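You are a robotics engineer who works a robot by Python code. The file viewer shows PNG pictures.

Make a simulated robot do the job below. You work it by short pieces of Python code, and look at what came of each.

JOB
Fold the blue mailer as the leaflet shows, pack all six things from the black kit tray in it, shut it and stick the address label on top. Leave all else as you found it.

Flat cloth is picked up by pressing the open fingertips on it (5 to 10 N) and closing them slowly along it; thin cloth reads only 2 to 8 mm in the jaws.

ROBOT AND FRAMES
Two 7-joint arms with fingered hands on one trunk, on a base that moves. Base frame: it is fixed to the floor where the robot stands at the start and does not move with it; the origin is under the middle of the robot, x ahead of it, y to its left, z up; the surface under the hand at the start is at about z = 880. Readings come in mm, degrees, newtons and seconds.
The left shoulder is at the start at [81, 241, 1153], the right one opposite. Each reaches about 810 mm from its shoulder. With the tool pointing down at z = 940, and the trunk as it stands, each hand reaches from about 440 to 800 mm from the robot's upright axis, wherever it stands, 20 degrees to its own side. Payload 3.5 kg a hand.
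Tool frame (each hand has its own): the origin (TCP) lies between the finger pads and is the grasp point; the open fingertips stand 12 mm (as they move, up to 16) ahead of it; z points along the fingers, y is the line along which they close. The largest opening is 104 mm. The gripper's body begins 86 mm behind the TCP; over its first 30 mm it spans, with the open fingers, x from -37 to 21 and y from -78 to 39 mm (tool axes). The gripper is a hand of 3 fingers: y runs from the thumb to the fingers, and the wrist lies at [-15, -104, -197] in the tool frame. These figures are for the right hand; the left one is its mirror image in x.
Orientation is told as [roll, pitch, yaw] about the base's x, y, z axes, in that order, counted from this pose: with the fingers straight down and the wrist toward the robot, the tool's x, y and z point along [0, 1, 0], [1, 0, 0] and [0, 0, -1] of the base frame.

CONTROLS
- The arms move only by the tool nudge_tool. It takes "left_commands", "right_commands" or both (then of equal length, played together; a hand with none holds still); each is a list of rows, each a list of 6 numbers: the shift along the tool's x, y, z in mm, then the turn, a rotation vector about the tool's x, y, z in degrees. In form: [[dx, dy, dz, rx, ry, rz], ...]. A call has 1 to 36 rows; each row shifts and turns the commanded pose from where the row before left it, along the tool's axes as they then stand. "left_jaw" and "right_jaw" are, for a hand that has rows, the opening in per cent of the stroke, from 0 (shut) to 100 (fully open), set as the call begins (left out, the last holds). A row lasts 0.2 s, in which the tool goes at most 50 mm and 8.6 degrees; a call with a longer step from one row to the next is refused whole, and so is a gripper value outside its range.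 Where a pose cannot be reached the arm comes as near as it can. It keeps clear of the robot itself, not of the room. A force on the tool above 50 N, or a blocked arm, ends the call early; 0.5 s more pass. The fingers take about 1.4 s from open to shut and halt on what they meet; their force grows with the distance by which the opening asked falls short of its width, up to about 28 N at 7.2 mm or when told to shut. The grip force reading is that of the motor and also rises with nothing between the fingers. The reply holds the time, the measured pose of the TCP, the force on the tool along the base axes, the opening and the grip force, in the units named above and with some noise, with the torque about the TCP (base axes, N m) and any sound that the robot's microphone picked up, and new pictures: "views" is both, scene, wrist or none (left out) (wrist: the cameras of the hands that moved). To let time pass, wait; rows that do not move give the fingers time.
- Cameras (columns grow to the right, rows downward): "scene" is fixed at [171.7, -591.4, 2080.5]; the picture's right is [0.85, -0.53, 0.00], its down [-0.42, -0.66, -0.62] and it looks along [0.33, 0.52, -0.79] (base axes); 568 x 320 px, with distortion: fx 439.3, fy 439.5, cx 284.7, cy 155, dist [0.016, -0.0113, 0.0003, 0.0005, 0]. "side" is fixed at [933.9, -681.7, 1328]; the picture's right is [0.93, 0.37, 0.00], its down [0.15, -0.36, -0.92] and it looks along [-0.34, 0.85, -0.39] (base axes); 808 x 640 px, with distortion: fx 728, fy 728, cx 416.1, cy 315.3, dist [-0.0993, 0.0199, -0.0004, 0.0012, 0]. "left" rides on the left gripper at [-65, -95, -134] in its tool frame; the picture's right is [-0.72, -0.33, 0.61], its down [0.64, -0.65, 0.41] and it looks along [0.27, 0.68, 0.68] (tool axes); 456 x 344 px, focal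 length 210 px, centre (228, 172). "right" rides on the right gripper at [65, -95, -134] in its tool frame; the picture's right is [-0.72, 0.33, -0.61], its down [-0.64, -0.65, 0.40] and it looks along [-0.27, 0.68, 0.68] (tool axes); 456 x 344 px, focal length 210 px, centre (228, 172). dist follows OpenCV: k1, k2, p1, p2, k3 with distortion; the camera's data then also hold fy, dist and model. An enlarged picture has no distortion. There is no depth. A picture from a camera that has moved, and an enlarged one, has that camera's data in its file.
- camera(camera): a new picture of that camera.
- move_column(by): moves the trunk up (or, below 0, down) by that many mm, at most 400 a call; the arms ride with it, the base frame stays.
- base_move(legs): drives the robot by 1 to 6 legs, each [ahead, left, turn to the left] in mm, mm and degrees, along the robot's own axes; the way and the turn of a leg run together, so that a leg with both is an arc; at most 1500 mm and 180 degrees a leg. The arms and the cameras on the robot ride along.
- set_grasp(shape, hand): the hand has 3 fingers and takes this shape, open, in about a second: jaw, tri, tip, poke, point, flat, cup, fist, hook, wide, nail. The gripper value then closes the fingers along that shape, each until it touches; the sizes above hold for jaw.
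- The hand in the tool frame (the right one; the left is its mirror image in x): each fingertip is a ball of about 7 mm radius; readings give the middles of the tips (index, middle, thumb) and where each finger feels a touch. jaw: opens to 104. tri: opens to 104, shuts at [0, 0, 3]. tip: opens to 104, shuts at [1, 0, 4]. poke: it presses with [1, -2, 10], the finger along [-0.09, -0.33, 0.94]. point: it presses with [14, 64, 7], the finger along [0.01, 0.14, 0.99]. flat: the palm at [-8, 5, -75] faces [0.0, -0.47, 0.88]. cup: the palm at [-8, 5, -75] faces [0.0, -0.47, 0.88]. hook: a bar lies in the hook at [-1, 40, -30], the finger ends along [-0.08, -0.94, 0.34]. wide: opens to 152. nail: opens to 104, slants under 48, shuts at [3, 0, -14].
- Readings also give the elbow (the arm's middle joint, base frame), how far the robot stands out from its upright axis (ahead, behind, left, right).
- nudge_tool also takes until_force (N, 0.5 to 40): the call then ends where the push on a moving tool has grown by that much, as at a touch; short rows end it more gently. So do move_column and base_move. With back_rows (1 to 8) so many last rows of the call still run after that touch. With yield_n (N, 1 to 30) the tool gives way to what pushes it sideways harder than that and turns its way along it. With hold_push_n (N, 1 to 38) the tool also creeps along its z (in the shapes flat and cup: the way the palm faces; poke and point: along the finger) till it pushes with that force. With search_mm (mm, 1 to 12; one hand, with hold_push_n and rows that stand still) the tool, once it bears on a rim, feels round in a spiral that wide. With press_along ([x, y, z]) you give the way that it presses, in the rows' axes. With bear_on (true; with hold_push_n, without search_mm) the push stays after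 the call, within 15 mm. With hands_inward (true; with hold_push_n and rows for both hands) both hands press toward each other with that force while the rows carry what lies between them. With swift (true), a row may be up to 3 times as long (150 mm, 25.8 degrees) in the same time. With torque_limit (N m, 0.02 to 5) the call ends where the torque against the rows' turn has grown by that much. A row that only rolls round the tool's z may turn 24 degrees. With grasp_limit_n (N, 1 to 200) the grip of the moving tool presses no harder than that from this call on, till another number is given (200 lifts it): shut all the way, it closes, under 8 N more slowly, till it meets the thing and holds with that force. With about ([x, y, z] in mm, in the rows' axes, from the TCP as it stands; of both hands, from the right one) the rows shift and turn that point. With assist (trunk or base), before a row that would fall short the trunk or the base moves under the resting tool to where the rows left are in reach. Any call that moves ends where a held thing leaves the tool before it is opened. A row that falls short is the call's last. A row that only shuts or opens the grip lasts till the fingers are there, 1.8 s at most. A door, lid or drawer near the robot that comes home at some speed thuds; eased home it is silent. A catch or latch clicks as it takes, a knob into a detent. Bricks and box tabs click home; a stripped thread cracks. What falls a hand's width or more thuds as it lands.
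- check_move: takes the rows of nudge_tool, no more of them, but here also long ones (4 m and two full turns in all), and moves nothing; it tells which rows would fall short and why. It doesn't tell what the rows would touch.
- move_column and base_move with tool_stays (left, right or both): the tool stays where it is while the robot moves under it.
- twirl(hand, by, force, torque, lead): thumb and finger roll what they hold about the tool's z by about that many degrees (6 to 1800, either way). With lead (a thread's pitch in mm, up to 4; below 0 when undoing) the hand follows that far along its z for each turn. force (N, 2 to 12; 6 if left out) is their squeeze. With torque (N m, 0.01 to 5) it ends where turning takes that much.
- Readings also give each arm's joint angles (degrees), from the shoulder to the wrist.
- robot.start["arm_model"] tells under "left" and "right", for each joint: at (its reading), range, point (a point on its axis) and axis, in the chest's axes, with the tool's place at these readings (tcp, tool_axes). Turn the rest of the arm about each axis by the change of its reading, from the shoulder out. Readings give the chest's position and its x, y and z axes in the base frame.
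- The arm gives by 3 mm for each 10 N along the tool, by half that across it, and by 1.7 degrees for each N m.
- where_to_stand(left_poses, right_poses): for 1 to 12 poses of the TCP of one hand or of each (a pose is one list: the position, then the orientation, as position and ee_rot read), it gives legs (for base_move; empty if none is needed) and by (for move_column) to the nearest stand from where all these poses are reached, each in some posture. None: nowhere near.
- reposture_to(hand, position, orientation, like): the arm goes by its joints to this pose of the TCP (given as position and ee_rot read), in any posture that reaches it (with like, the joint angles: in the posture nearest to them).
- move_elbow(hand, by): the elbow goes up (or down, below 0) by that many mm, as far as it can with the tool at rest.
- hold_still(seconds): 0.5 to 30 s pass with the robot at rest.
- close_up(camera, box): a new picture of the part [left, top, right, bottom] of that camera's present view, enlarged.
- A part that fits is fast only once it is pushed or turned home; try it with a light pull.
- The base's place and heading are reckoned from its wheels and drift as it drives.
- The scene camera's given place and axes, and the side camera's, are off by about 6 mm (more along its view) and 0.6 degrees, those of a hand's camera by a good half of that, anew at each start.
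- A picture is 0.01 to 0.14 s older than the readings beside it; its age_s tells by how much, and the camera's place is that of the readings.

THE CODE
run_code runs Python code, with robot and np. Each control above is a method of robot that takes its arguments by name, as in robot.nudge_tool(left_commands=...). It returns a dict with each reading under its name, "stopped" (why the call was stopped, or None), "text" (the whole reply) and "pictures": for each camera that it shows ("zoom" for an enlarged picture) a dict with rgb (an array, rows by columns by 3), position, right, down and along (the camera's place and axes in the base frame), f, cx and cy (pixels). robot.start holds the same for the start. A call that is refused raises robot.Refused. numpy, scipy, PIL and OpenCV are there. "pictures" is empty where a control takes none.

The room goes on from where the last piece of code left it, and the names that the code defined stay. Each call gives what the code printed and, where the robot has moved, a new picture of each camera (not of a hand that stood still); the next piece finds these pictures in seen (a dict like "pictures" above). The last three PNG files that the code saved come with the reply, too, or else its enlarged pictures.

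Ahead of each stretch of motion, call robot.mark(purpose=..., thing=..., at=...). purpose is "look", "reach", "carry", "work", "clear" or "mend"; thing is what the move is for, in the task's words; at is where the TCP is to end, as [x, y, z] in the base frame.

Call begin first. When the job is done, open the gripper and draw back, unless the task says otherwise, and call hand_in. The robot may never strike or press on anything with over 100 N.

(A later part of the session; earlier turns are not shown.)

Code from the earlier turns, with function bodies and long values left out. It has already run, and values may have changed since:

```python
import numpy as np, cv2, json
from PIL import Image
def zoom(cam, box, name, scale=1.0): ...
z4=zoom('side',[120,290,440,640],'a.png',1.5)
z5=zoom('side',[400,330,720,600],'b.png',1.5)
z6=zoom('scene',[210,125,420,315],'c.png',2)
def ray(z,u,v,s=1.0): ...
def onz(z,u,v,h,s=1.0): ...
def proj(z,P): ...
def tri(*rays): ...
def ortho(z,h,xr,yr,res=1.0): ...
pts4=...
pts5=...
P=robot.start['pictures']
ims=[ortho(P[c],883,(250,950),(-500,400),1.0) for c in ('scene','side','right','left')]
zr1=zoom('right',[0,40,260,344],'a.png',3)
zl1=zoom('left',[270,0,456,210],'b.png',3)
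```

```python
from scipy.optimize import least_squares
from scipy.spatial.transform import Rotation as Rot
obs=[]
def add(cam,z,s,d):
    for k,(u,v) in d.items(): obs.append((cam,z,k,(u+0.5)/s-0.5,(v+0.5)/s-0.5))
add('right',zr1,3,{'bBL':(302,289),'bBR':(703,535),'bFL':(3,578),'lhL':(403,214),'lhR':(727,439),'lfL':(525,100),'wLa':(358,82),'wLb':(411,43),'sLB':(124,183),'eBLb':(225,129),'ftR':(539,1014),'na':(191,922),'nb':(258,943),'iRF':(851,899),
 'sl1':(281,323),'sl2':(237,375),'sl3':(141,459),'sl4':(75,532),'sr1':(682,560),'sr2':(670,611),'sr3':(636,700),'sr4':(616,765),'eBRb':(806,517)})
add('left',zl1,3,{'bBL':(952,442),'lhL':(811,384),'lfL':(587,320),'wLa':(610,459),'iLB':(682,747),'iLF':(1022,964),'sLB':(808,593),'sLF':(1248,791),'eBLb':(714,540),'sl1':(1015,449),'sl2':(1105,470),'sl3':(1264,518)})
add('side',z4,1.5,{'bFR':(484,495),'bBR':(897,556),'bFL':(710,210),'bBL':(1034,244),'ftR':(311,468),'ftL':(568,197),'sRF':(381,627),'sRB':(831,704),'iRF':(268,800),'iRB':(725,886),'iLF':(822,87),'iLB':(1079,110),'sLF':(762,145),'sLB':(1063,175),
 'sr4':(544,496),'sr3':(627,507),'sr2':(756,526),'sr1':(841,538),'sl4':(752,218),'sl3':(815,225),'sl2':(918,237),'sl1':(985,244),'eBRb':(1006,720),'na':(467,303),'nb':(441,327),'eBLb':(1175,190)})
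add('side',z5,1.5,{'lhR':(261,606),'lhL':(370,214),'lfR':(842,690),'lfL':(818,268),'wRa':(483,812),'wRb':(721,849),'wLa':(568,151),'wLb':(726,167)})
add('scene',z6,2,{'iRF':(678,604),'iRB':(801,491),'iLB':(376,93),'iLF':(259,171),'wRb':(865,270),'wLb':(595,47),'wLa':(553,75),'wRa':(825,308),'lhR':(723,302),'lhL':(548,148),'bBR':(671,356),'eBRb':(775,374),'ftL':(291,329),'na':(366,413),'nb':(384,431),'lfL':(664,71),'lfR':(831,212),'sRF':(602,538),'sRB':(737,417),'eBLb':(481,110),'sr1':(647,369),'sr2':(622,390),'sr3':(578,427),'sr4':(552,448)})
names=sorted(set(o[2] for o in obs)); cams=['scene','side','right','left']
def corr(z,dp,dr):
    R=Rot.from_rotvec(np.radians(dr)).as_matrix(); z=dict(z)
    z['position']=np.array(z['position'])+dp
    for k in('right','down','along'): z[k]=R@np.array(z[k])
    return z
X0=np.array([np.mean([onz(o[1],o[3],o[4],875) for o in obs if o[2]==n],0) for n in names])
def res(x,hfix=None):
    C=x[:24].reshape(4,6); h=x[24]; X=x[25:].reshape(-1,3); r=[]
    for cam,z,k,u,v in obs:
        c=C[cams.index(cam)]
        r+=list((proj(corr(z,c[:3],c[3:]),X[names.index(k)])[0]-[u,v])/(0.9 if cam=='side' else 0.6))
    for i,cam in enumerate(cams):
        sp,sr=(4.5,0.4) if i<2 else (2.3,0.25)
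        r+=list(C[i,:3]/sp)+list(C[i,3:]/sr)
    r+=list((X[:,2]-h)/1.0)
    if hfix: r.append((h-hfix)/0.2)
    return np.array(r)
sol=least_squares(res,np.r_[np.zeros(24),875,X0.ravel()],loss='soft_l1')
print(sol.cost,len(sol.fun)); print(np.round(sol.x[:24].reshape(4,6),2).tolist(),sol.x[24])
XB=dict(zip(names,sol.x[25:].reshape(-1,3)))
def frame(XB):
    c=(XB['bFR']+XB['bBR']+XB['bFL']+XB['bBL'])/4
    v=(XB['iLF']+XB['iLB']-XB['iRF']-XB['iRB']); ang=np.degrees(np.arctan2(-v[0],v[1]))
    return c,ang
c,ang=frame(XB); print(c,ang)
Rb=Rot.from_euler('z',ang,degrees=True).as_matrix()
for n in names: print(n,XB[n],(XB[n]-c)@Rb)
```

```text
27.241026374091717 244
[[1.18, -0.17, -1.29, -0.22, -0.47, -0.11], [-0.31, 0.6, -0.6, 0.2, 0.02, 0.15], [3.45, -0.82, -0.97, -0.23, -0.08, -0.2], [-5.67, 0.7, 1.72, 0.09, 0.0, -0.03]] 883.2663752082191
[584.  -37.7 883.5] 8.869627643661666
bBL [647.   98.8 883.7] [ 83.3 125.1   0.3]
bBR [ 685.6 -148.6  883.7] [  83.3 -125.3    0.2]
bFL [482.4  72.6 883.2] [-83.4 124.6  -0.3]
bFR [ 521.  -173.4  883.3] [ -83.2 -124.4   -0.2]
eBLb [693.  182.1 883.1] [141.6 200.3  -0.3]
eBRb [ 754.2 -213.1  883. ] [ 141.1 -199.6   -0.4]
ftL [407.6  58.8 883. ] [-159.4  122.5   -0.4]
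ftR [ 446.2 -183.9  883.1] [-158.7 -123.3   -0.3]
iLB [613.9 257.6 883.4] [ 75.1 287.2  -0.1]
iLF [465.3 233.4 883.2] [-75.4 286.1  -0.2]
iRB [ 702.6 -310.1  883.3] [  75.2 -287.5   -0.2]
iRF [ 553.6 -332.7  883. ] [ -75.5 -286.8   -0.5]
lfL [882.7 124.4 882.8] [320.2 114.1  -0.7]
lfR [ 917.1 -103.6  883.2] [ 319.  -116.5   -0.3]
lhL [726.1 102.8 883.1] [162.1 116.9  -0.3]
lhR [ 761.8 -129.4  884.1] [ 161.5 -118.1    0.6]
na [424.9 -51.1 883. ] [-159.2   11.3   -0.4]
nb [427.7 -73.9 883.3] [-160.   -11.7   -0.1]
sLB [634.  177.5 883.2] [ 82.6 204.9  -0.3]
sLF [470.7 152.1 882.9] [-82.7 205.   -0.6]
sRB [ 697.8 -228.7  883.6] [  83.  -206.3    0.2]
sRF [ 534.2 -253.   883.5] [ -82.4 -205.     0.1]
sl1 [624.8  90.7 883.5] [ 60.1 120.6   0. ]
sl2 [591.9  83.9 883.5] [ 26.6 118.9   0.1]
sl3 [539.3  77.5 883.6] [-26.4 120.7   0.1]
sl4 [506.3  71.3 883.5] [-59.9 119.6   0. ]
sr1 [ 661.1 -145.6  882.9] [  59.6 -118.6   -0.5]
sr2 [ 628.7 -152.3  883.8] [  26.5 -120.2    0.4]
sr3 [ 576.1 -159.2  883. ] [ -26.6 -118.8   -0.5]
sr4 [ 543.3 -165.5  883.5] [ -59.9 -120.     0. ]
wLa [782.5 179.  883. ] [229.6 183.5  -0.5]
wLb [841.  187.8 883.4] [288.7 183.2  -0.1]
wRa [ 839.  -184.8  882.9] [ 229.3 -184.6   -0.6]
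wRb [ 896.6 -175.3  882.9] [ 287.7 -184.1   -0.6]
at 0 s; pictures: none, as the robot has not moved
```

```python
CAMC={c:sol.x[:24].reshape(4,6)[i].copy() for i,c in enumerate(cams)}
R0=np.array([[0,1,0],[1,0,0],[0,0,-1.]]).T
def Rrpy(r): return Rot.from_euler('xyz',r,degrees=True).as_matrix()@R0
def rpy(R): return Rot.from_matrix(R@R0.T).as_euler('xyz',degrees=True)
def Rx(a): return Rot.from_euler('x',a,degrees=True).as_matrix()
def Ry(a): return Rot.from_euler('y',a,degrees=True).as_matrix()
def Rz(a): return Rot.from_euler('z',a,degrees=True).as_matrix()
BOX={'c':np.array([584.,-37.7,880.]),'a':8.87}
def B(u,v=None,w=None):
    p=np.array(u,float) if v is None else np.array([u,v,w],float)
    return BOX['c']+p@Rz(BOX['a']).T
def toB(p): return (np.array(p)-BOX['c'])@Rz(BOX['a'])
def RB(yaw=0,tilt=0,side=0):
    # tilt>0: fingers point toward tool +y (hand leans back over the thumb); side: about tool y
    return Rz(BOX['a']+yaw)@Rx(side)@Ry(-tilt)@R0
S={'r':robot.start}
def cur(h):
    r=S['r']; return np.array(r[h+'_position'],float),Rrpy(r[h+'_ee_rot'])
def rows_of(start,poses):
    p,R=start; out=[]
    for q,Q in poses:
        out.append([float(x) for x in np.r_[R.T@(q-p),np.degrees(Rot.from_matrix(R.T@Q).as_rotvec())]]); p,R=q,Q
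    return out
AM=robot.start['arm_model']
def fk(h,q,r=None):
    r=r or S['r']; m=AM[h]; R=np.eye(3); t=np.zeros(3); pts=[]
    for i in range(7):
        p=np.array(m['point'][i]); a=np.array(m['axis'][i]); a=a/np.linalg.norm(a)
        pts.append(R@p+t)
        Ri=Rot.from_rotvec(a*np.radians(q[i]-m['at'][i])).as_matrix()
        t=t+R@(p-Ri@p); R=R@Ri
    C=np.array(r['chest axes']).T; c=np.array(r['chest position'])
    return c+C@(R@np.array(m['tcp'])+t), C@R@np.array(m['tool_axes']).T, np.array([c+C@p for p in pts])
def ik(h,p,R,q0,r=None):
    rg=np.array(AM[h]['range']); q0=np.clip(np.array(q0,float),rg[:,0]+.01,rg[:,1]-.01)
    def f(q):
        a,A,_=fk(h,q,r)
        return np.r_[a-p,3*np.degrees(Rot.from_matrix(R.T@A).as_rotvec()),0.02*(q-q0)]
    s=least_squares(f,q0,bounds=(rg[:,0],rg[:,1]))
    return s.x,np.linalg.norm(s.fun[:6])
for h in('left','right'): print(fk(h,S['r'][h+'_joint angles'])[0],cur(h)[0])
for yaw in (-90,-60,-30):
    t=(B(15,55,25),RB(yaw))
    print(yaw,ik('left',*t,S['r']['left_joint angles']))
    print(robot.check_move(left_commands=rows_of(cur('left'),[t]))['text'])
for tilt in (0,20,40):
    t=(B(-150,-60,25),RB(0,tilt))
    print(tilt,ik('right',*t,S['r']['right_joint angles']))
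    print(robot.check_move(right_commands=rows_of(cur('right'),[t]))['text'])
```

```text
[ 443.4  363.6 1146.7] [ 443.2  361.8 1146.5]
[ 520.8  -87.8 1102. ] [ 520.   -88.1 1102. ]
-90 (array([ 71.9,   8.1, -43.2,  63.8,  69.6, -82.5, -43. ]), np.float64(0.03144635727116919))
every row is in reach
left fingertips at the last pose, as now bent (base frame): [[594.0, -38.0, 903.0], [611.0, -37.0, 902.0], [581.0, 78.0, 904.0]]
-60 (array([ 68.6,  14.3, -50. ,  81.9,  54. , -75.1,  -2. ]), np.float64(0.013695934117555236))
every row is in reach
left fingertips at the last pose, as now bent (base frame): [[622.0, -29.0, 903.0], [636.0, -19.0, 902.0], [554.0, 66.0, 904.0]]
-30 (array([ 68.7,  13.3, -55.8,  89.4,  34.3, -82.5,  36. ]), np.float64(0.01090684925085412))
every row is in reach
left fingertips at the last pose, as now bent (base frame): [[643.0, -6.0, 903.0], [650.0, 9.0, 902.0], [536.0, 41.0, 904.0]]
0 (array([  78.3,   43.4,  -78.5,  133.7, -139.9,   89.8, -103.6]), np.float64(0.011476279295793125))
every row is in reach
right fingertips at the last pose, as now bent (base frame): [[502.0, -105.0, 902.0], [505.0, -122.0, 901.0], [387.0, -130.0, 903.0]]
20 (array([ 129.2,   19. , -146.7,  143.2, -164. ,   77.3,  -39.2]), np.float64(2.3348823074716702))
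every row is in reach
right fingertips at the last pose, as now bent (base frame): [[499.0, -106.0, 922.0], [503.0, -122.0, 922.0], [391.0, -129.0, 883.0]]
40 (array([ 118.3,    3.5, -147. ,  142.1, -164. ,  109.1,  -27.3]), np.float64(29.18628749365478))
right hand would fall short: row 1 (row 1: joint 4, 5 at its end (1 is at the shoulder); short by 64.0 mm and 12.0 degrees; another posture of the arm reaches the last pose; with assist the robot looks for a place from which the rows are in reach)
right fingertips at the last pose, as now bent (base frame): [[490.0, -107.0, 940.0], [494.0, -124.0, 940.0], [402.0, -127.0, 866.0]]
at 0 s; pictures: scene, side
```

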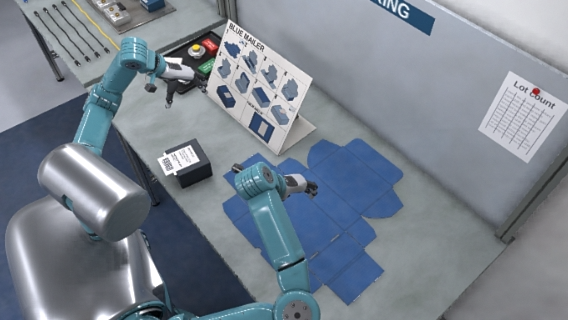

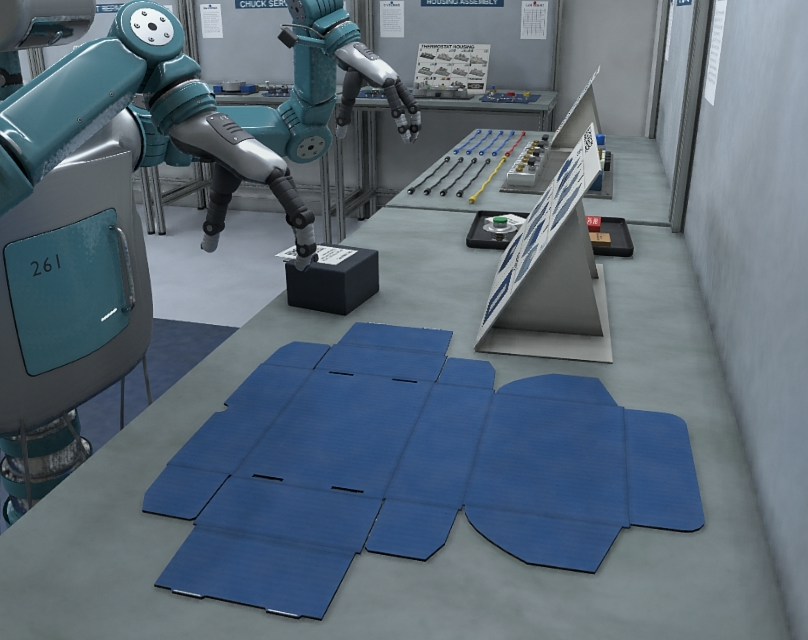

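```python
za=zoom('side',[180,140,350,275],'a.png',1.5)
zb=zoom('side',[260,215,400,325],'b.png',1.5)
zc=zoom('side',[460,170,640,290],'c.png',1.5)
```

```text
at 0 s; pictures: a.png, b.png, c.png
```

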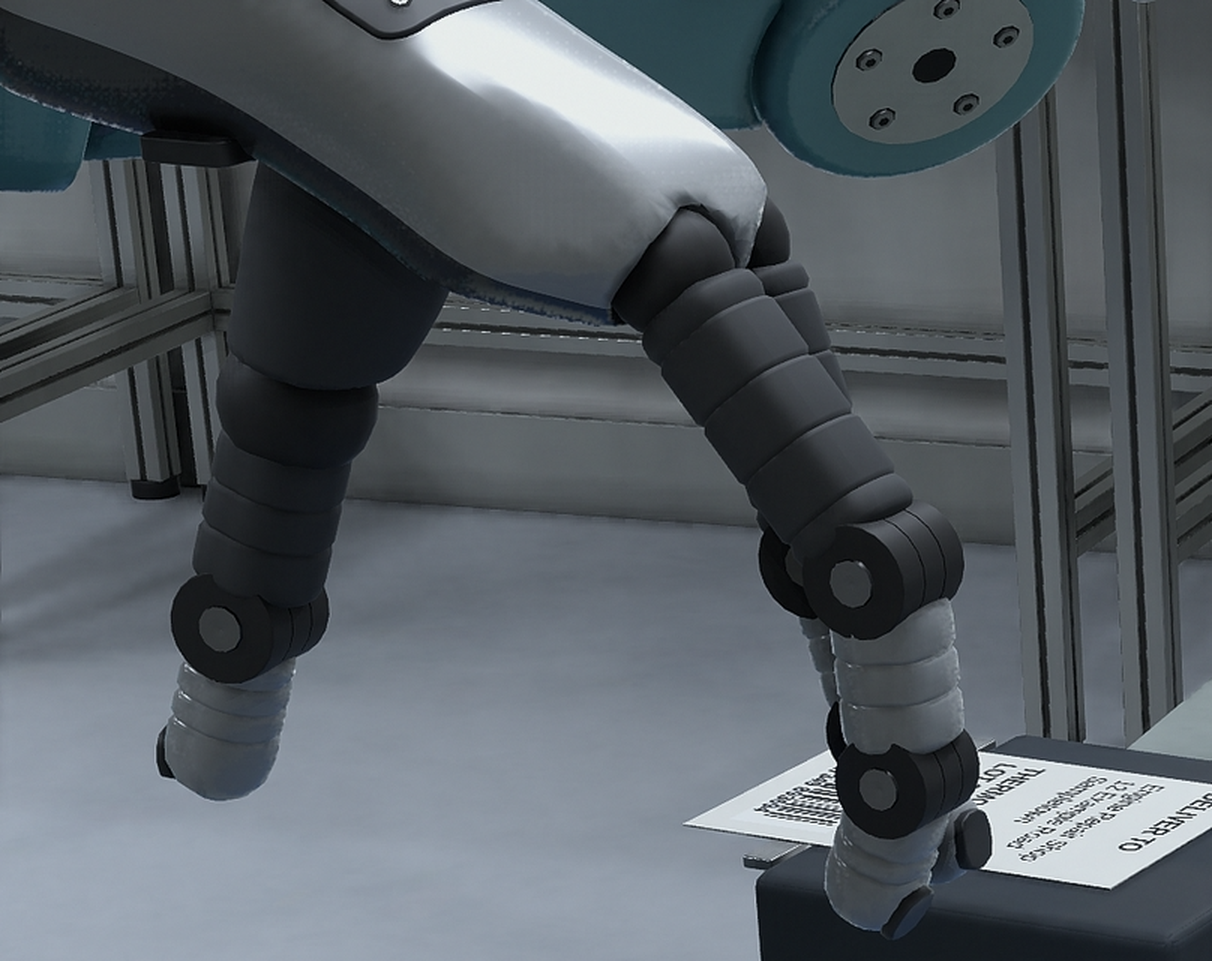

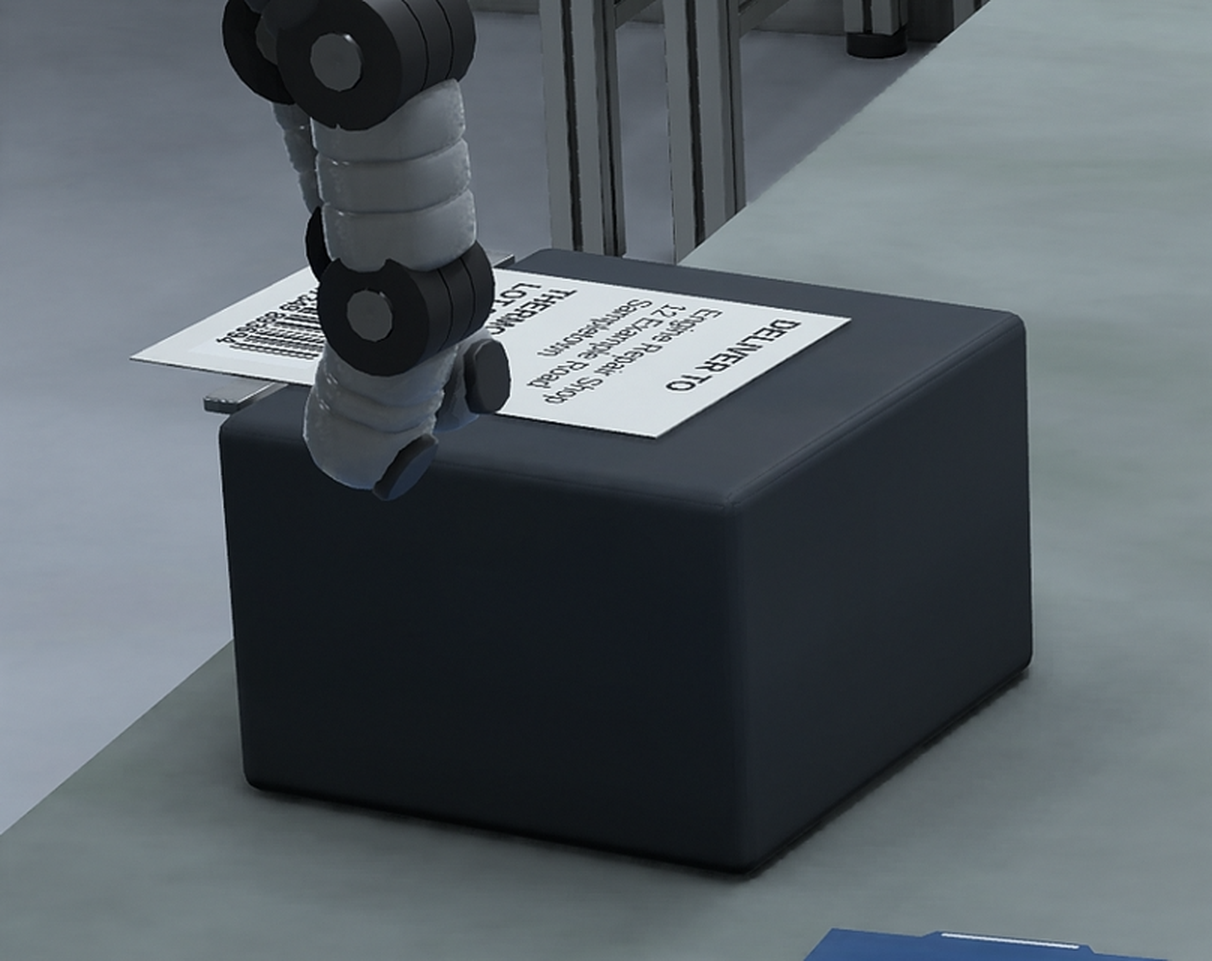

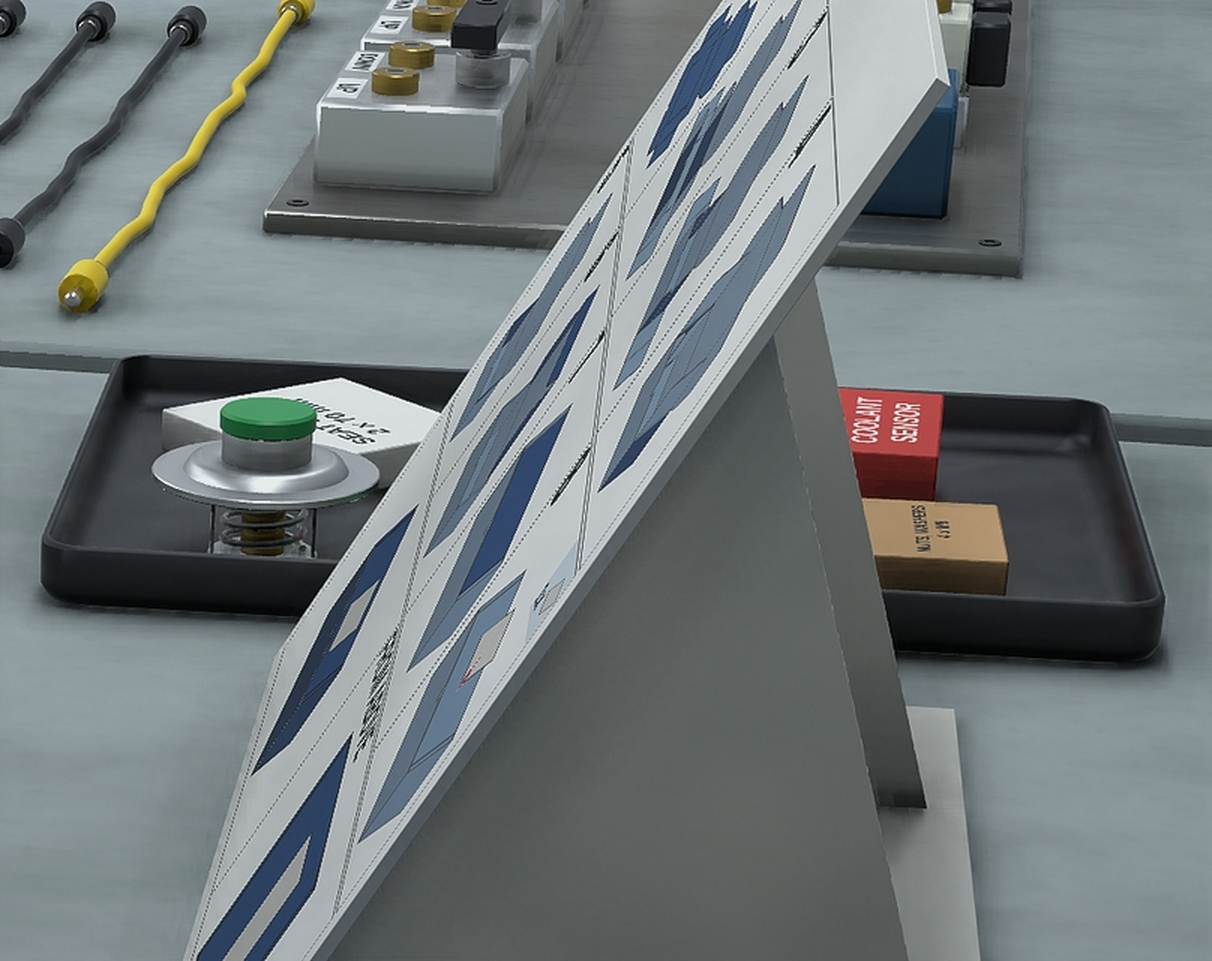

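```python
from scipy.spatial.transform import Slerp
from scipy.interpolate import PchipInterpolator, CubicSpline
from scipy.ndimage import gaussian_filter1d
def dense(start,wps,blend=15.):
    ps=[start]+list(wps); P=[];Q=[]
    for (a,A),(b,Bm) in zip(ps[:-1],ps[1:]):
        rv=Rot.from_matrix(A.T@Bm).as_rotvec()
        L=max(np.linalg.norm(b-a),np.degrees(np.linalg.norm(rv))*5.5,0.5); n=int(np.ceil(L/0.5))
        t=np.arange(n)/n
        P.append(a+np.outer(t,b-a)); Q.append((Rot.from_matrix(A)*Rot.from_rotvec(np.outer(t,rv))).as_quat())
    P.append(ps[-1][0][None]); Q.append(Rot.from_matrix(ps[-1][1]).as_quat()[None])
    P=np.vstack(P);Q=np.vstack(Q)
    for i in range(1,len(Q)):
        if Q[i]@Q[i-1]<0: Q[i]=-Q[i]
    if blend and len(ps)>2:
        k=min(int(blend*2*3),len(P)-1)
        def sm(X):
            Y=np.vstack([2*X[0]-X[k:0:-1],X,2*X[-1]-X[-2:-k-2:-1]])
            return gaussian_filter1d(Y,k/3,axis=0,truncate=3)[k:-k]
        P=sm(P);Q=sm(Q);Q/=np.linalg.norm(Q,axis=1)[:,None]
    return P,Q
def sample(D,n,ease=True):
    P,Q=D; t=np.arange(1,n+1)/n
    if ease and n>3:
        ra=min(2.5,n/3)/n; tt=np.linspace(0,1,401); v=np.minimum(1,np.minimum(tt,1-tt)/ra+0.15); s=np.r_[0,np.cumsum((v[1:]+v[:-1])/2)]; t=np.interp(t,tt,s/s[-1])
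    x=t*(len(P)-1); idx=np.arange(len(P))
    p=np.stack([np.interp(x,idx,P[:,j]) for j in range(3)],1); q=np.stack([np.interp(x,idx,Q[:,j]) for j in range(4)],1)
    return [(a,Rot.from_quat(b).as_matrix()) for a,b in zip(p,q)]
def plan(L=None,R=None,v=40.,w=8.0,blend=15.,ease=True,n=None,starts=None):
    D={};st={}
    for h,wp in(('left',L),('right',R)):
        if wp is not None:
            st[h]=(starts or {}).get(h) or cur(h); D[h]=dense(st[h],wp,blend)
    n=n or 1
    while True:
        rows={h:rows_of(st[h],sample(D[h],n,ease)) for h in D}
        m=max(max(np.linalg.norm(np.array(r)[:,:3],axis=1).max()/v,np.linalg.norm(np.array(r)[:,3:],axis=1).max()/w) for r in rows.values())
        if m<=1.0: return rows
        n=max(n+1,int(n*m*0.9))
def rep(r,hs=('left','right')):
    print('t',r['time'],'stopped:',r['stopped'])
    for h in hs:
        p,R=cur(h); 
        print(' ',h,'B',toB(p),'rpyB',rpy(Rz(-BOX['a'])@R),'F_B',np.array(r[h+'_contact_force'])@Rz(BOX['a']),'w',r[h+'_gripper_width'],'g',r[h+'_grasp_force'],'q',np.round(r[h+'_joint angles']).astype(int).tolist())
    std=('time','left_position','left_ee_rot','left_contact_force','left_moment','left_gripper_width','left_grasp_force','left_shape','left_fingertips','left_joint angles','left_elbow','trunk travel','robot x','stands out','chest ')
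    for l in r['text'].split('\n'):
        if not l.replace('right_','left_').startswith(std): print('   |',l)
def upd(r,quiet=False,hs=('left','right')):
    S['r']=r
    if not quiet: rep(r,hs)
    return r
def go(L=None,R=None,v=40.,w=8.0,blend=15.,ease=True,n=None,lj=None,rj=None,still=0,quiet=False,starts=None,**kw):
    rows=plan(L,R,v,w,blend,ease,n,starts)
    for h in rows: rows[h]+= [[0.]*6]*still
    N=len(next(iter(rows.values())))
    for i in range(0,N,36):
        a={h+'_commands':rows[h][i:i+36] for h in rows}
        if lj is not None: a['left_jaw']=lj
        if rj is not None: a['right_jaw']=rj
        r=upd(robot.nudge_tool(**a,**kw),quiet,tuple(rows))
        if r['stopped']: break
    return r
def chk(L=None,R=None,starts=None):
    a={}
    for h,wp in(('left',L),('right',R)):
        if wp is not None: print(robot.check_move(**{h+'_commands':rows_of(cur(h),wp)})['text'].split('\n')[0])
def tips(h):
    p,R=cur(h); return p+np.array(S['r'][h+'_fingertips'])@R.T
def cz(cam,z): return corr(z,CAMC[cam][:3],CAMC[cam][3:]) if cam in('scene','side') else z
def zoomat(cam,P,half,name,scale=1.5):
    z0=robot.start['pictures'][cam] if cam in('scene','side') else robot.camera(camera=cam)['pictures'][cam]
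    u,v=proj(cz(cam,z0),P)[0]; H,W=z0['rgb'].shape[:2]; hv=half*H/W
    u=np.clip(u,half,W-half); v=np.clip(v,hv,H-hv)
    return cz(cam,zoom(cam,[u-half,v-hv,u+half,v+hv],name,scale))
def mark(p,t,at): robot.mark(purpose=p,thing=t,at=[float(x) for x in at])
mark('reach','blue mailer, front wall',B(-150,-55,30))
upd(robot.set_grasp(shape='nail',hand='right'))
print(S['r']['right_fingertips'])
go(L=[(B(15,55,25),RB(-70))],R=[(B(-155,-55,30),RB(0))],lj=80,rj=38)
print(S['r']['right_fingertips'],S['r']['left_fingertips'])
z=zoomat('side',cur('right')[0],68,'a.png')
```

```text
t 0.9 stopped: None
  left B [-77.5 416.4 266.5] rpyB [ 0.1  0.  -9.1] F_B [-0.7 -1.3  0.5] w 103.9 g 0.1 q [77, 62, -16, 118, 75, -115, 36]
  right B [-71.  -39.8 222. ] rpyB [-0.1  0.  -9. ] F_B [ 0. -1.  0.] w 102.9 g 0.1 q [102, 26, -64, 107, -118, 106, -110]
[[1.7, 57.7, 2.6], [-9.5, -4.1, -42.8], [0.0, -58.8, 2.2]]
t 4.0 stopped: None
  left B [15.6 55.8 25.2] rpyB [ -0.1   0.1 -69.9] F_B [0.4 1.2 0.3] w 84.0 g 0.1 q [72, 16, -54, 76, 65, -72, -14]
  right B [-154.9  -54.2   29.7] rpyB [0.  0.3 0.2] F_B [-0.3  0.2 -0.1] w 40.4 g 0.1 q [84, 43, -84, 134, -138, 88, -100]
   | left joints allow a turn about the tool's z of: [50.0, -140.0]
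   | right joints allow a turn about the tool's z of: [290.0, -50.0]
[[0.8, 27.0, -13.8], [-8.3, -3.5, -47.3], [1.0, -27.7, -14.8]] [[-5.6, 49.3, 3.6], [10.7, 49.0, 4.3], [0.1, -50.2, 2.8]]
at 4 s; pictures: scene, right, left, side, a.png
```

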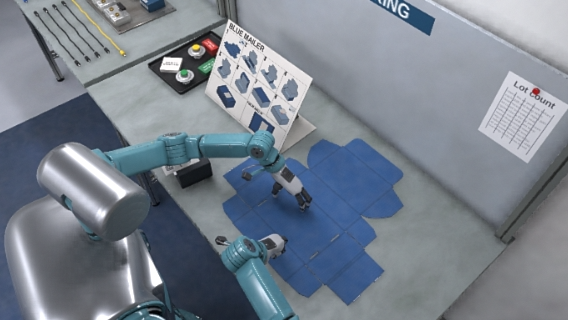

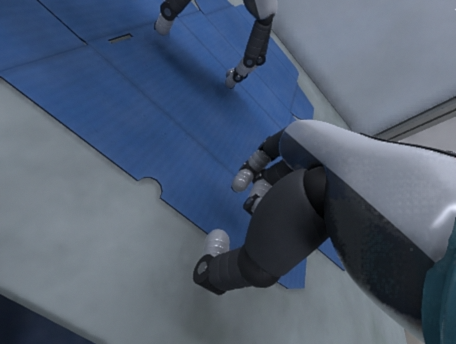

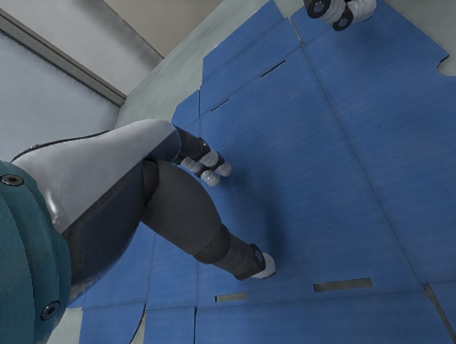

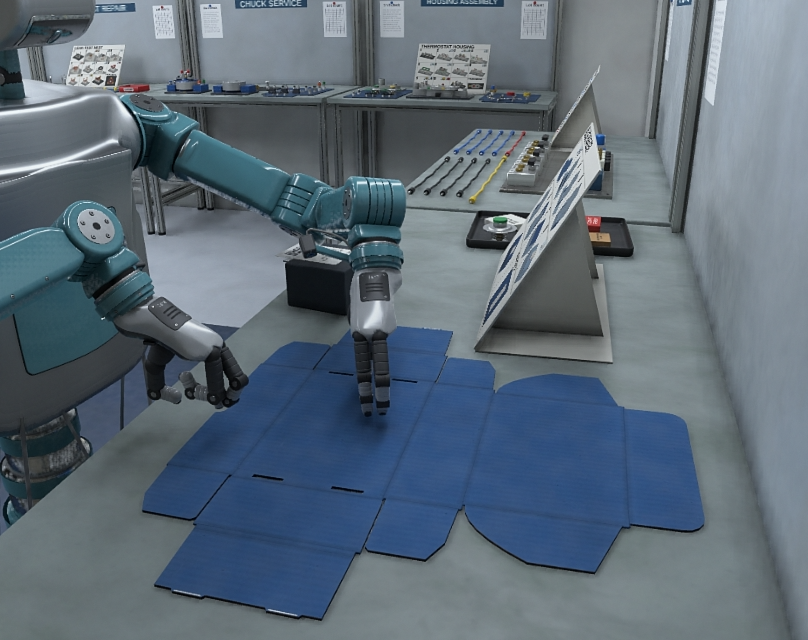

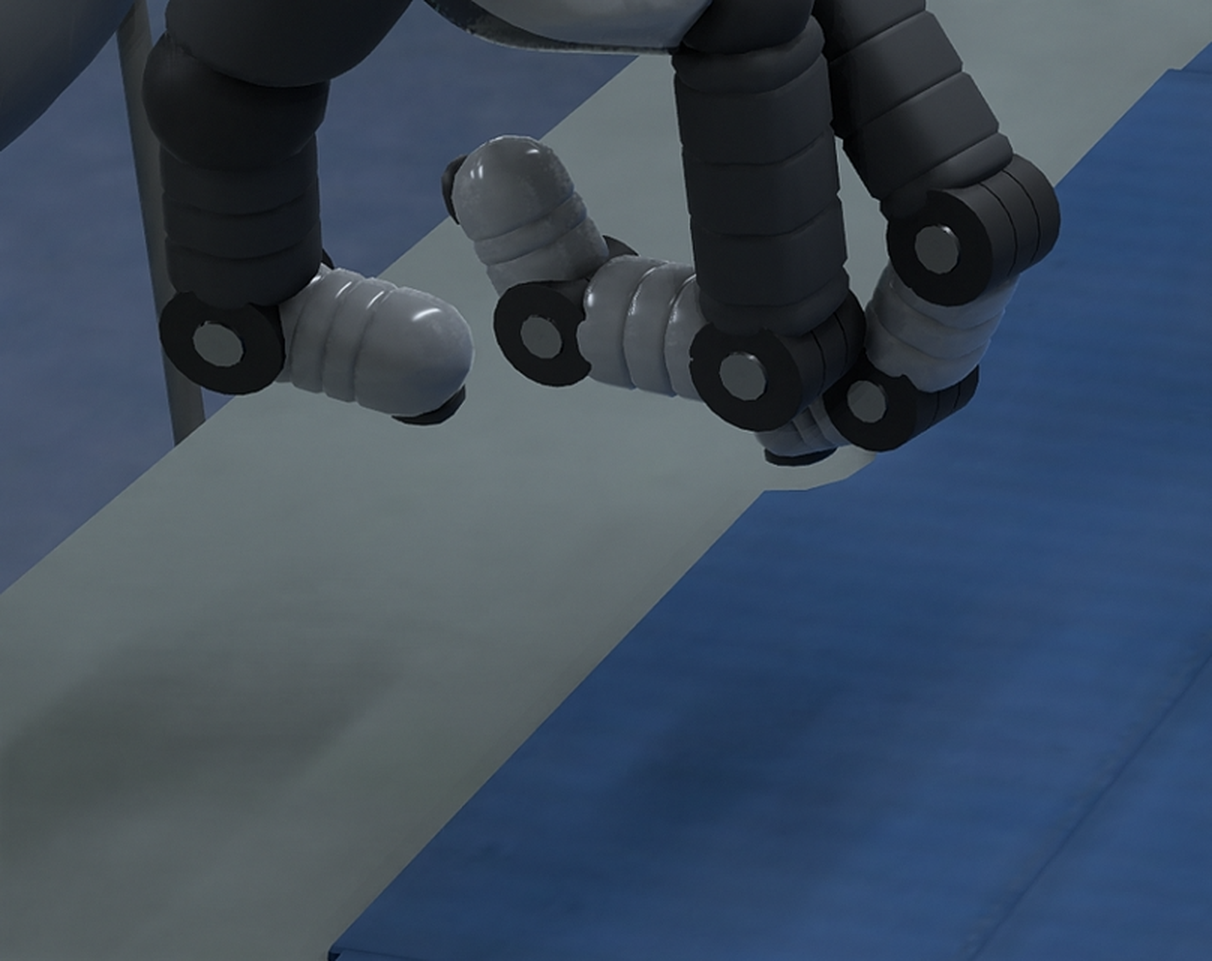

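```python
def ontool(z,h,u,v,x,s=1.5):
    p,d=ray(z,u,v,s); t,R=cur(h); p=R.T@(p-t); d=R.T@d
    return p+d*(x-p[0])/d[0]
print('ball',ontool(z,'right',414,346,1),'joint',ontool(z,'right',218,343,-8),'nail tip',ontool(z,'right',464,402,1),'nail back near',ontool(z,'right',393,417,-3),'nail near low',ontool(z,'right',430,425,-3))
print('mcp',ontool(z,'right',240,80,1))
print('index dip',ontool(z,'right',866,401,-6),'pip',ontool(z,'right',936,248,-6),'nail',ontool(z,'right',766,458,1),ontool(z,'right',835,455,1))
print('middle tip',ontool(z,'right',512,190,-8.3),'dip',ontool(z,'right',540,335,-16),'pip',ontool(z,'right',742,376,-16))
print(cur('right'),S['r']['chest position'],S['r']['stands out'])
zt=zoom('scene',[140,25,230,95],'b.png',2)
zz=zoom('right',[170,150,290,300],'c.png',2)
```

```text
ball [  1.  -27.5 -16.3] joint [ -8.  -50.  -18.7] nail tip [  1.  -21.3  -8.7] nail back near [ -3.  -29.4  -7.6] nail near low [ -3.  -24.1  -7.1]
mcp [  1.  -47.2 -52.8]
index dip [ -6.   40.7 -21. ] pip [ -6.   52.7 -44.6] nail [ 1.  21.5 -6.1] [ 1.  31.5 -7.9]
middle tip [ -8.3  -4.2 -46.9] dip [-16.    1.9 -31. ] pip [-16.   29.5 -28.7]
(array([ 439.3, -115.1,  909.7]), array([[-0.2,  1. , -0. ],
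       [ 1. ,  0.2, -0. ],
       [ 0. , -0. , -1. ]])) [61.3, 0.2, 1157.5] [644.0, 240.0, 376.0, 488.0]
at 4 s; pictures: b.png, c.png
```

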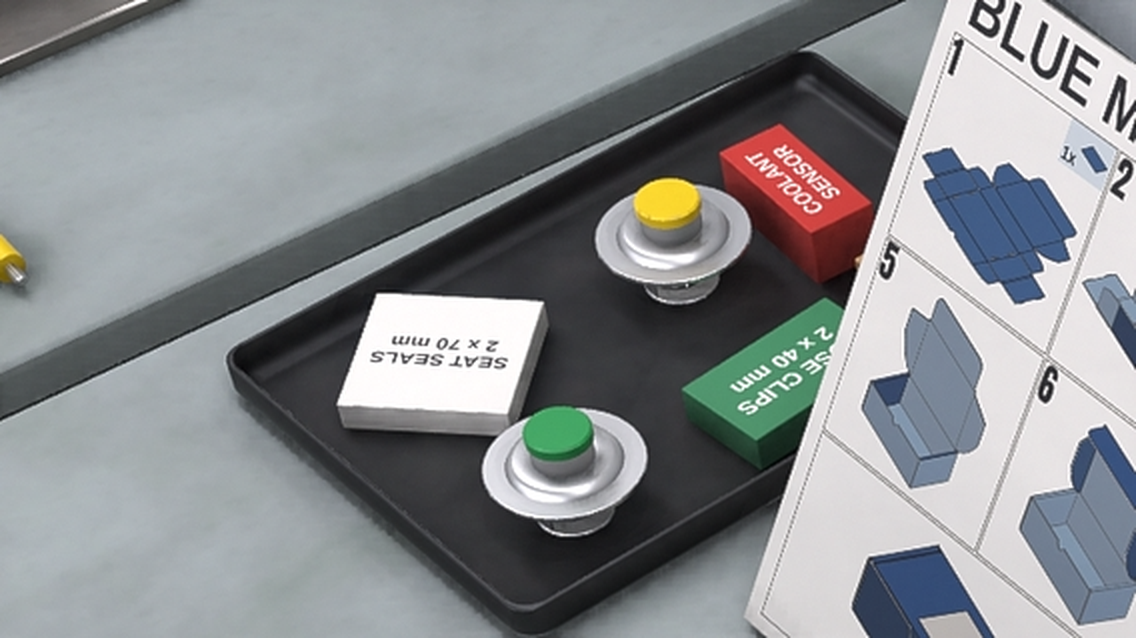

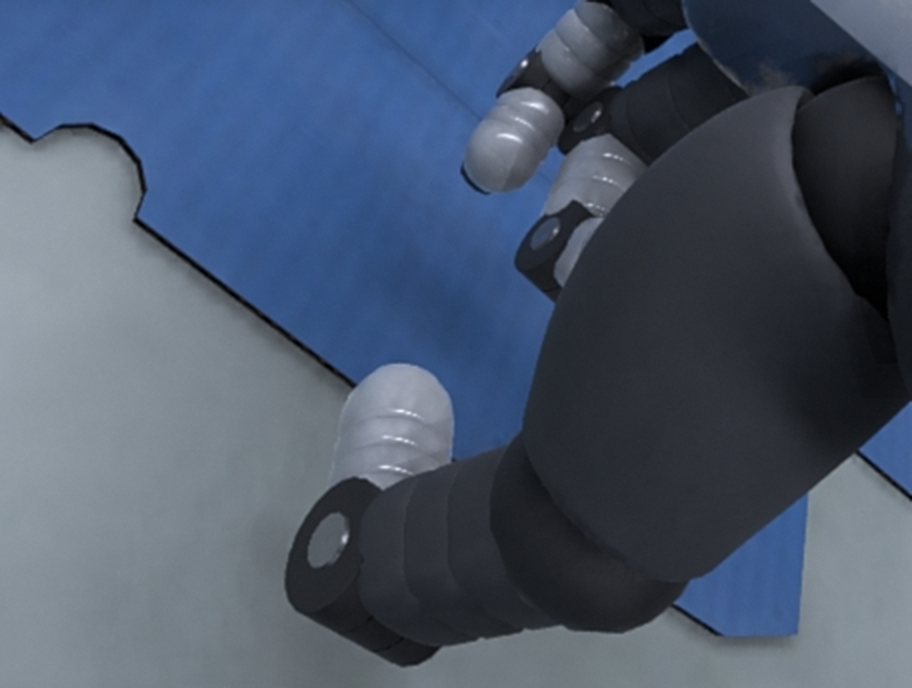

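```python
def at(pt,target,R): return (np.array(target)-R@np.array(pt,float),R)
NT=np.array([1,-21.3,-6.5])
mark('reach','blue mailer, base (hold down)',B(15,55,14))
R6=RB(0,6)
chk(R=[at(NT,B(-165,-55,2),R6)])
go(L=[(B(15,55,16),RB(-70))],R=[at(NT,B(-166,-55,4),R6)],v=12)
r=upd(robot.nudge_tool(left_commands=[[0.]*6]*4,hold_push_n=12,bear_on=True))
mark('reach','blue mailer, front wall edge',at(NT,B(-165,-55,0),R6)[0])
r=upd(robot.nudge_tool(right_commands=[[0.]*6]*4,hold_push_n=3))
p,R=cur('right'); print('nail',toB(p+R@NT), r['right_fingertips'],r['left_fingertips'])
z=zoomat('side',p+R@NT,68,'a.png')
```

```text
every row is in reach
t 5.1 stopped: None
  left B [14.6 55.2 16.6] rpyB [ -0.1   0.  -69.9] F_B [-1.   0.2 -0.2] w 84.0 g 0.0 q [71, 16, -54, 76, 65, -71, -14]
  right B [-144.4  -57.     0.2] rpyB [ 0.1 -6.2 -0.2] F_B [0.1 1.3 1. ] w 40.4 g 0.0 q [79, 44, -89, 134, -153, 85, -97]
   | left joints allow a turn about the tool's z of: [50.0, -140.0]
   | right joints allow a turn about the tool's z of: [290.0, -60.0]
t 6.1 stopped: None
  left B [14.7 54.6 12.9] rpyB [  0.2  -0.6 -69.9] F_B [-0.2  0.7 12.6] w 82.8 g 0.1 q [71, 16, -54, 76, 64, -70, -15]
  right B [-144.6  -56.9    0.1] rpyB [ 0.1 -6.2 -0.2] F_B [ 0.3  0.1 -0.1] w 40.4 g 0.1 q [79, 44, -89, 134, -153, 85, -97]
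   | left_mean force: [-0.2, 0.27, 8.06]
   | left_still pressing with: 12
   | left_touch: [-, [8.9, 49.7, 10.8], [-4.3, -55.9, 10.4]]
   | right_mean force: [0.06, -0.09, -0.07]
   | left joints allow a turn about the tool's z of: [50.0, -140.0]
t 7.5 stopped: None
  left B [14.5 54.4 13.2] rpyB [  0.   -0.9 -69.9] F_B [-2.3  1.9 14. ] w 82.3 g 0.1 q [71, 16, -54, 76, 64, -70, -15]
  right B [-145.   -56.7   -3.3] rpyB [ 0.1 -6.2 -0.1] F_B [-0.4 -1.3  1.3] w 40.4 g 0.1 q [78, 44, -89, 134, -154, 84, -97]
   | left_mean force: [-1.18, 1.09, 12.03]
   | left_still pressing with: 12
   | left_touch: [-, [9.1, 49.7, 11.5], [-2.8, -56.2, 10.1]]
   | right_mean force: [-0.26, -0.19, 0.45]
   | right_touch: [-, -, [-3.1, -30.5, -7.6]]
   | right joints allow a turn about the tool's z of: [300.0, -60.0]
nail [-166.9  -55.7    0.9] [[0.8, 27.0, -13.8], [-8.3, -3.5, -47.3], [1.0, -27.7, -14.8]] [[-5.6, 49.3, 3.6], [11.2, 48.4, 4.3], [0.1, -50.2, 2.8]]
at 7 s; pictures: scene, right, left, side, a.png
```

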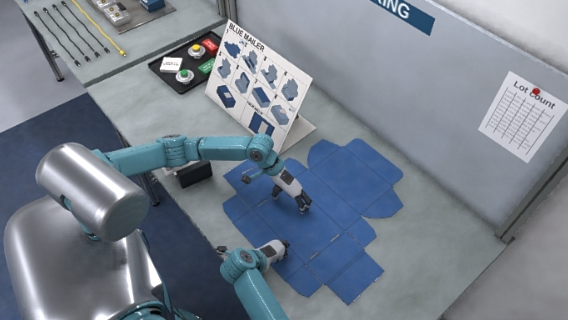

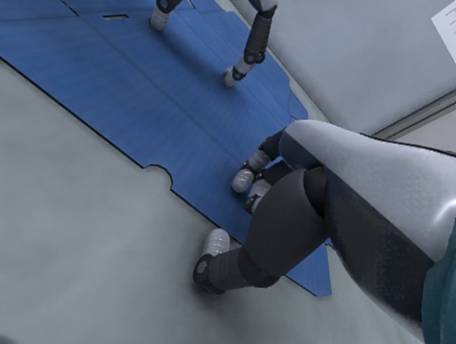

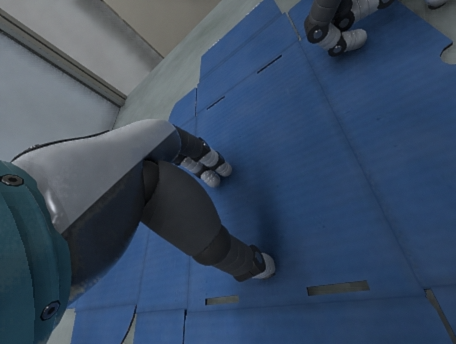

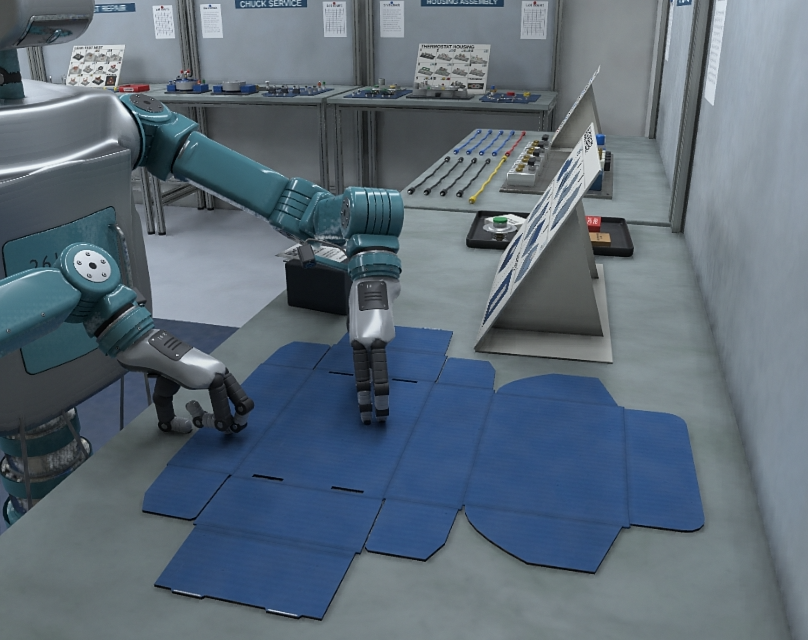

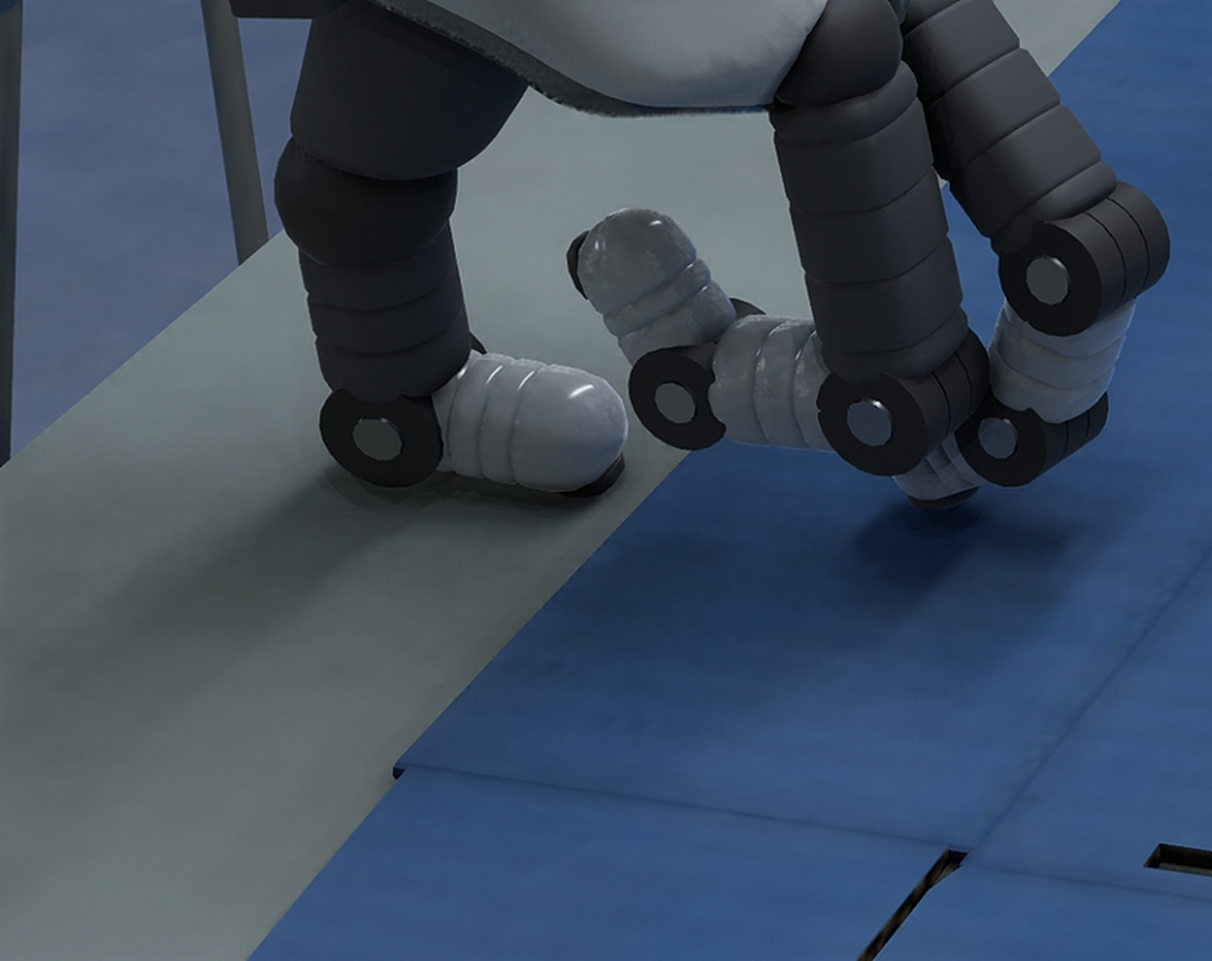

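```python
def shift(h,d,n,still=0,**kw):
    p,R=cur(h); row=[float(x) for x in R.T@(Rz(BOX['a'])@np.array(d,float))/n]+[0.,0.,0.]
    return upd(robot.nudge_tool(**{h+'_commands':[row]*n+[[0.]*6]*still},**kw))
r=shift('right',[10,0,0],4,still=3,hold_push_n=3)
p,R=cur('right'); print('nail',toB(p+R@NT), r['right_fingertips'])
z=zoomat('side',p+R@NT,68,'a.png')
zz=zoom('right',[170,200,290,290],'c.png',2)
```

```text
t 9.4 stopped: None
  left B [14.3 54.8 13.3] rpyB [  0.   -0.4 -69.8] F_B [ 0.9 -0.6 10.7] w 81.5 g 0.9 q [71, 15, -54, 76, 64, -70, -15]
  right B [-134.8  -56.7   -3.6] rpyB [ 0.1 -6.1 -0.3] F_B [-3.9  1.9  2.2] w 40.7 g 0.0 q [79, 43, -89, 132, -153, 83, -98]
   | left_mean force: [0.23, 0.79, 12.14]
   | left_still pressing with: 12
   | left_touch: [[-9.2, 48.0, 12.7], [9.4, 48.7, 11.8], [-3.0, -53.8, 11.5]]
   | right_mean force: [-4.53, -0.64, 2.96]
   | right_touch: [-, -, [-1.7, -24.9, -7.7]]
   | right joints allow a turn about the tool's z of: [300.0, -50.0]
nail [-156.6  -55.6    0.6] [[0.8, 27.0, -13.8], [-8.3, -3.5, -47.3], [2.9, -29.4, -15.1]]
at 9 s; pictures: scene, right, side, a.png, c.png
```

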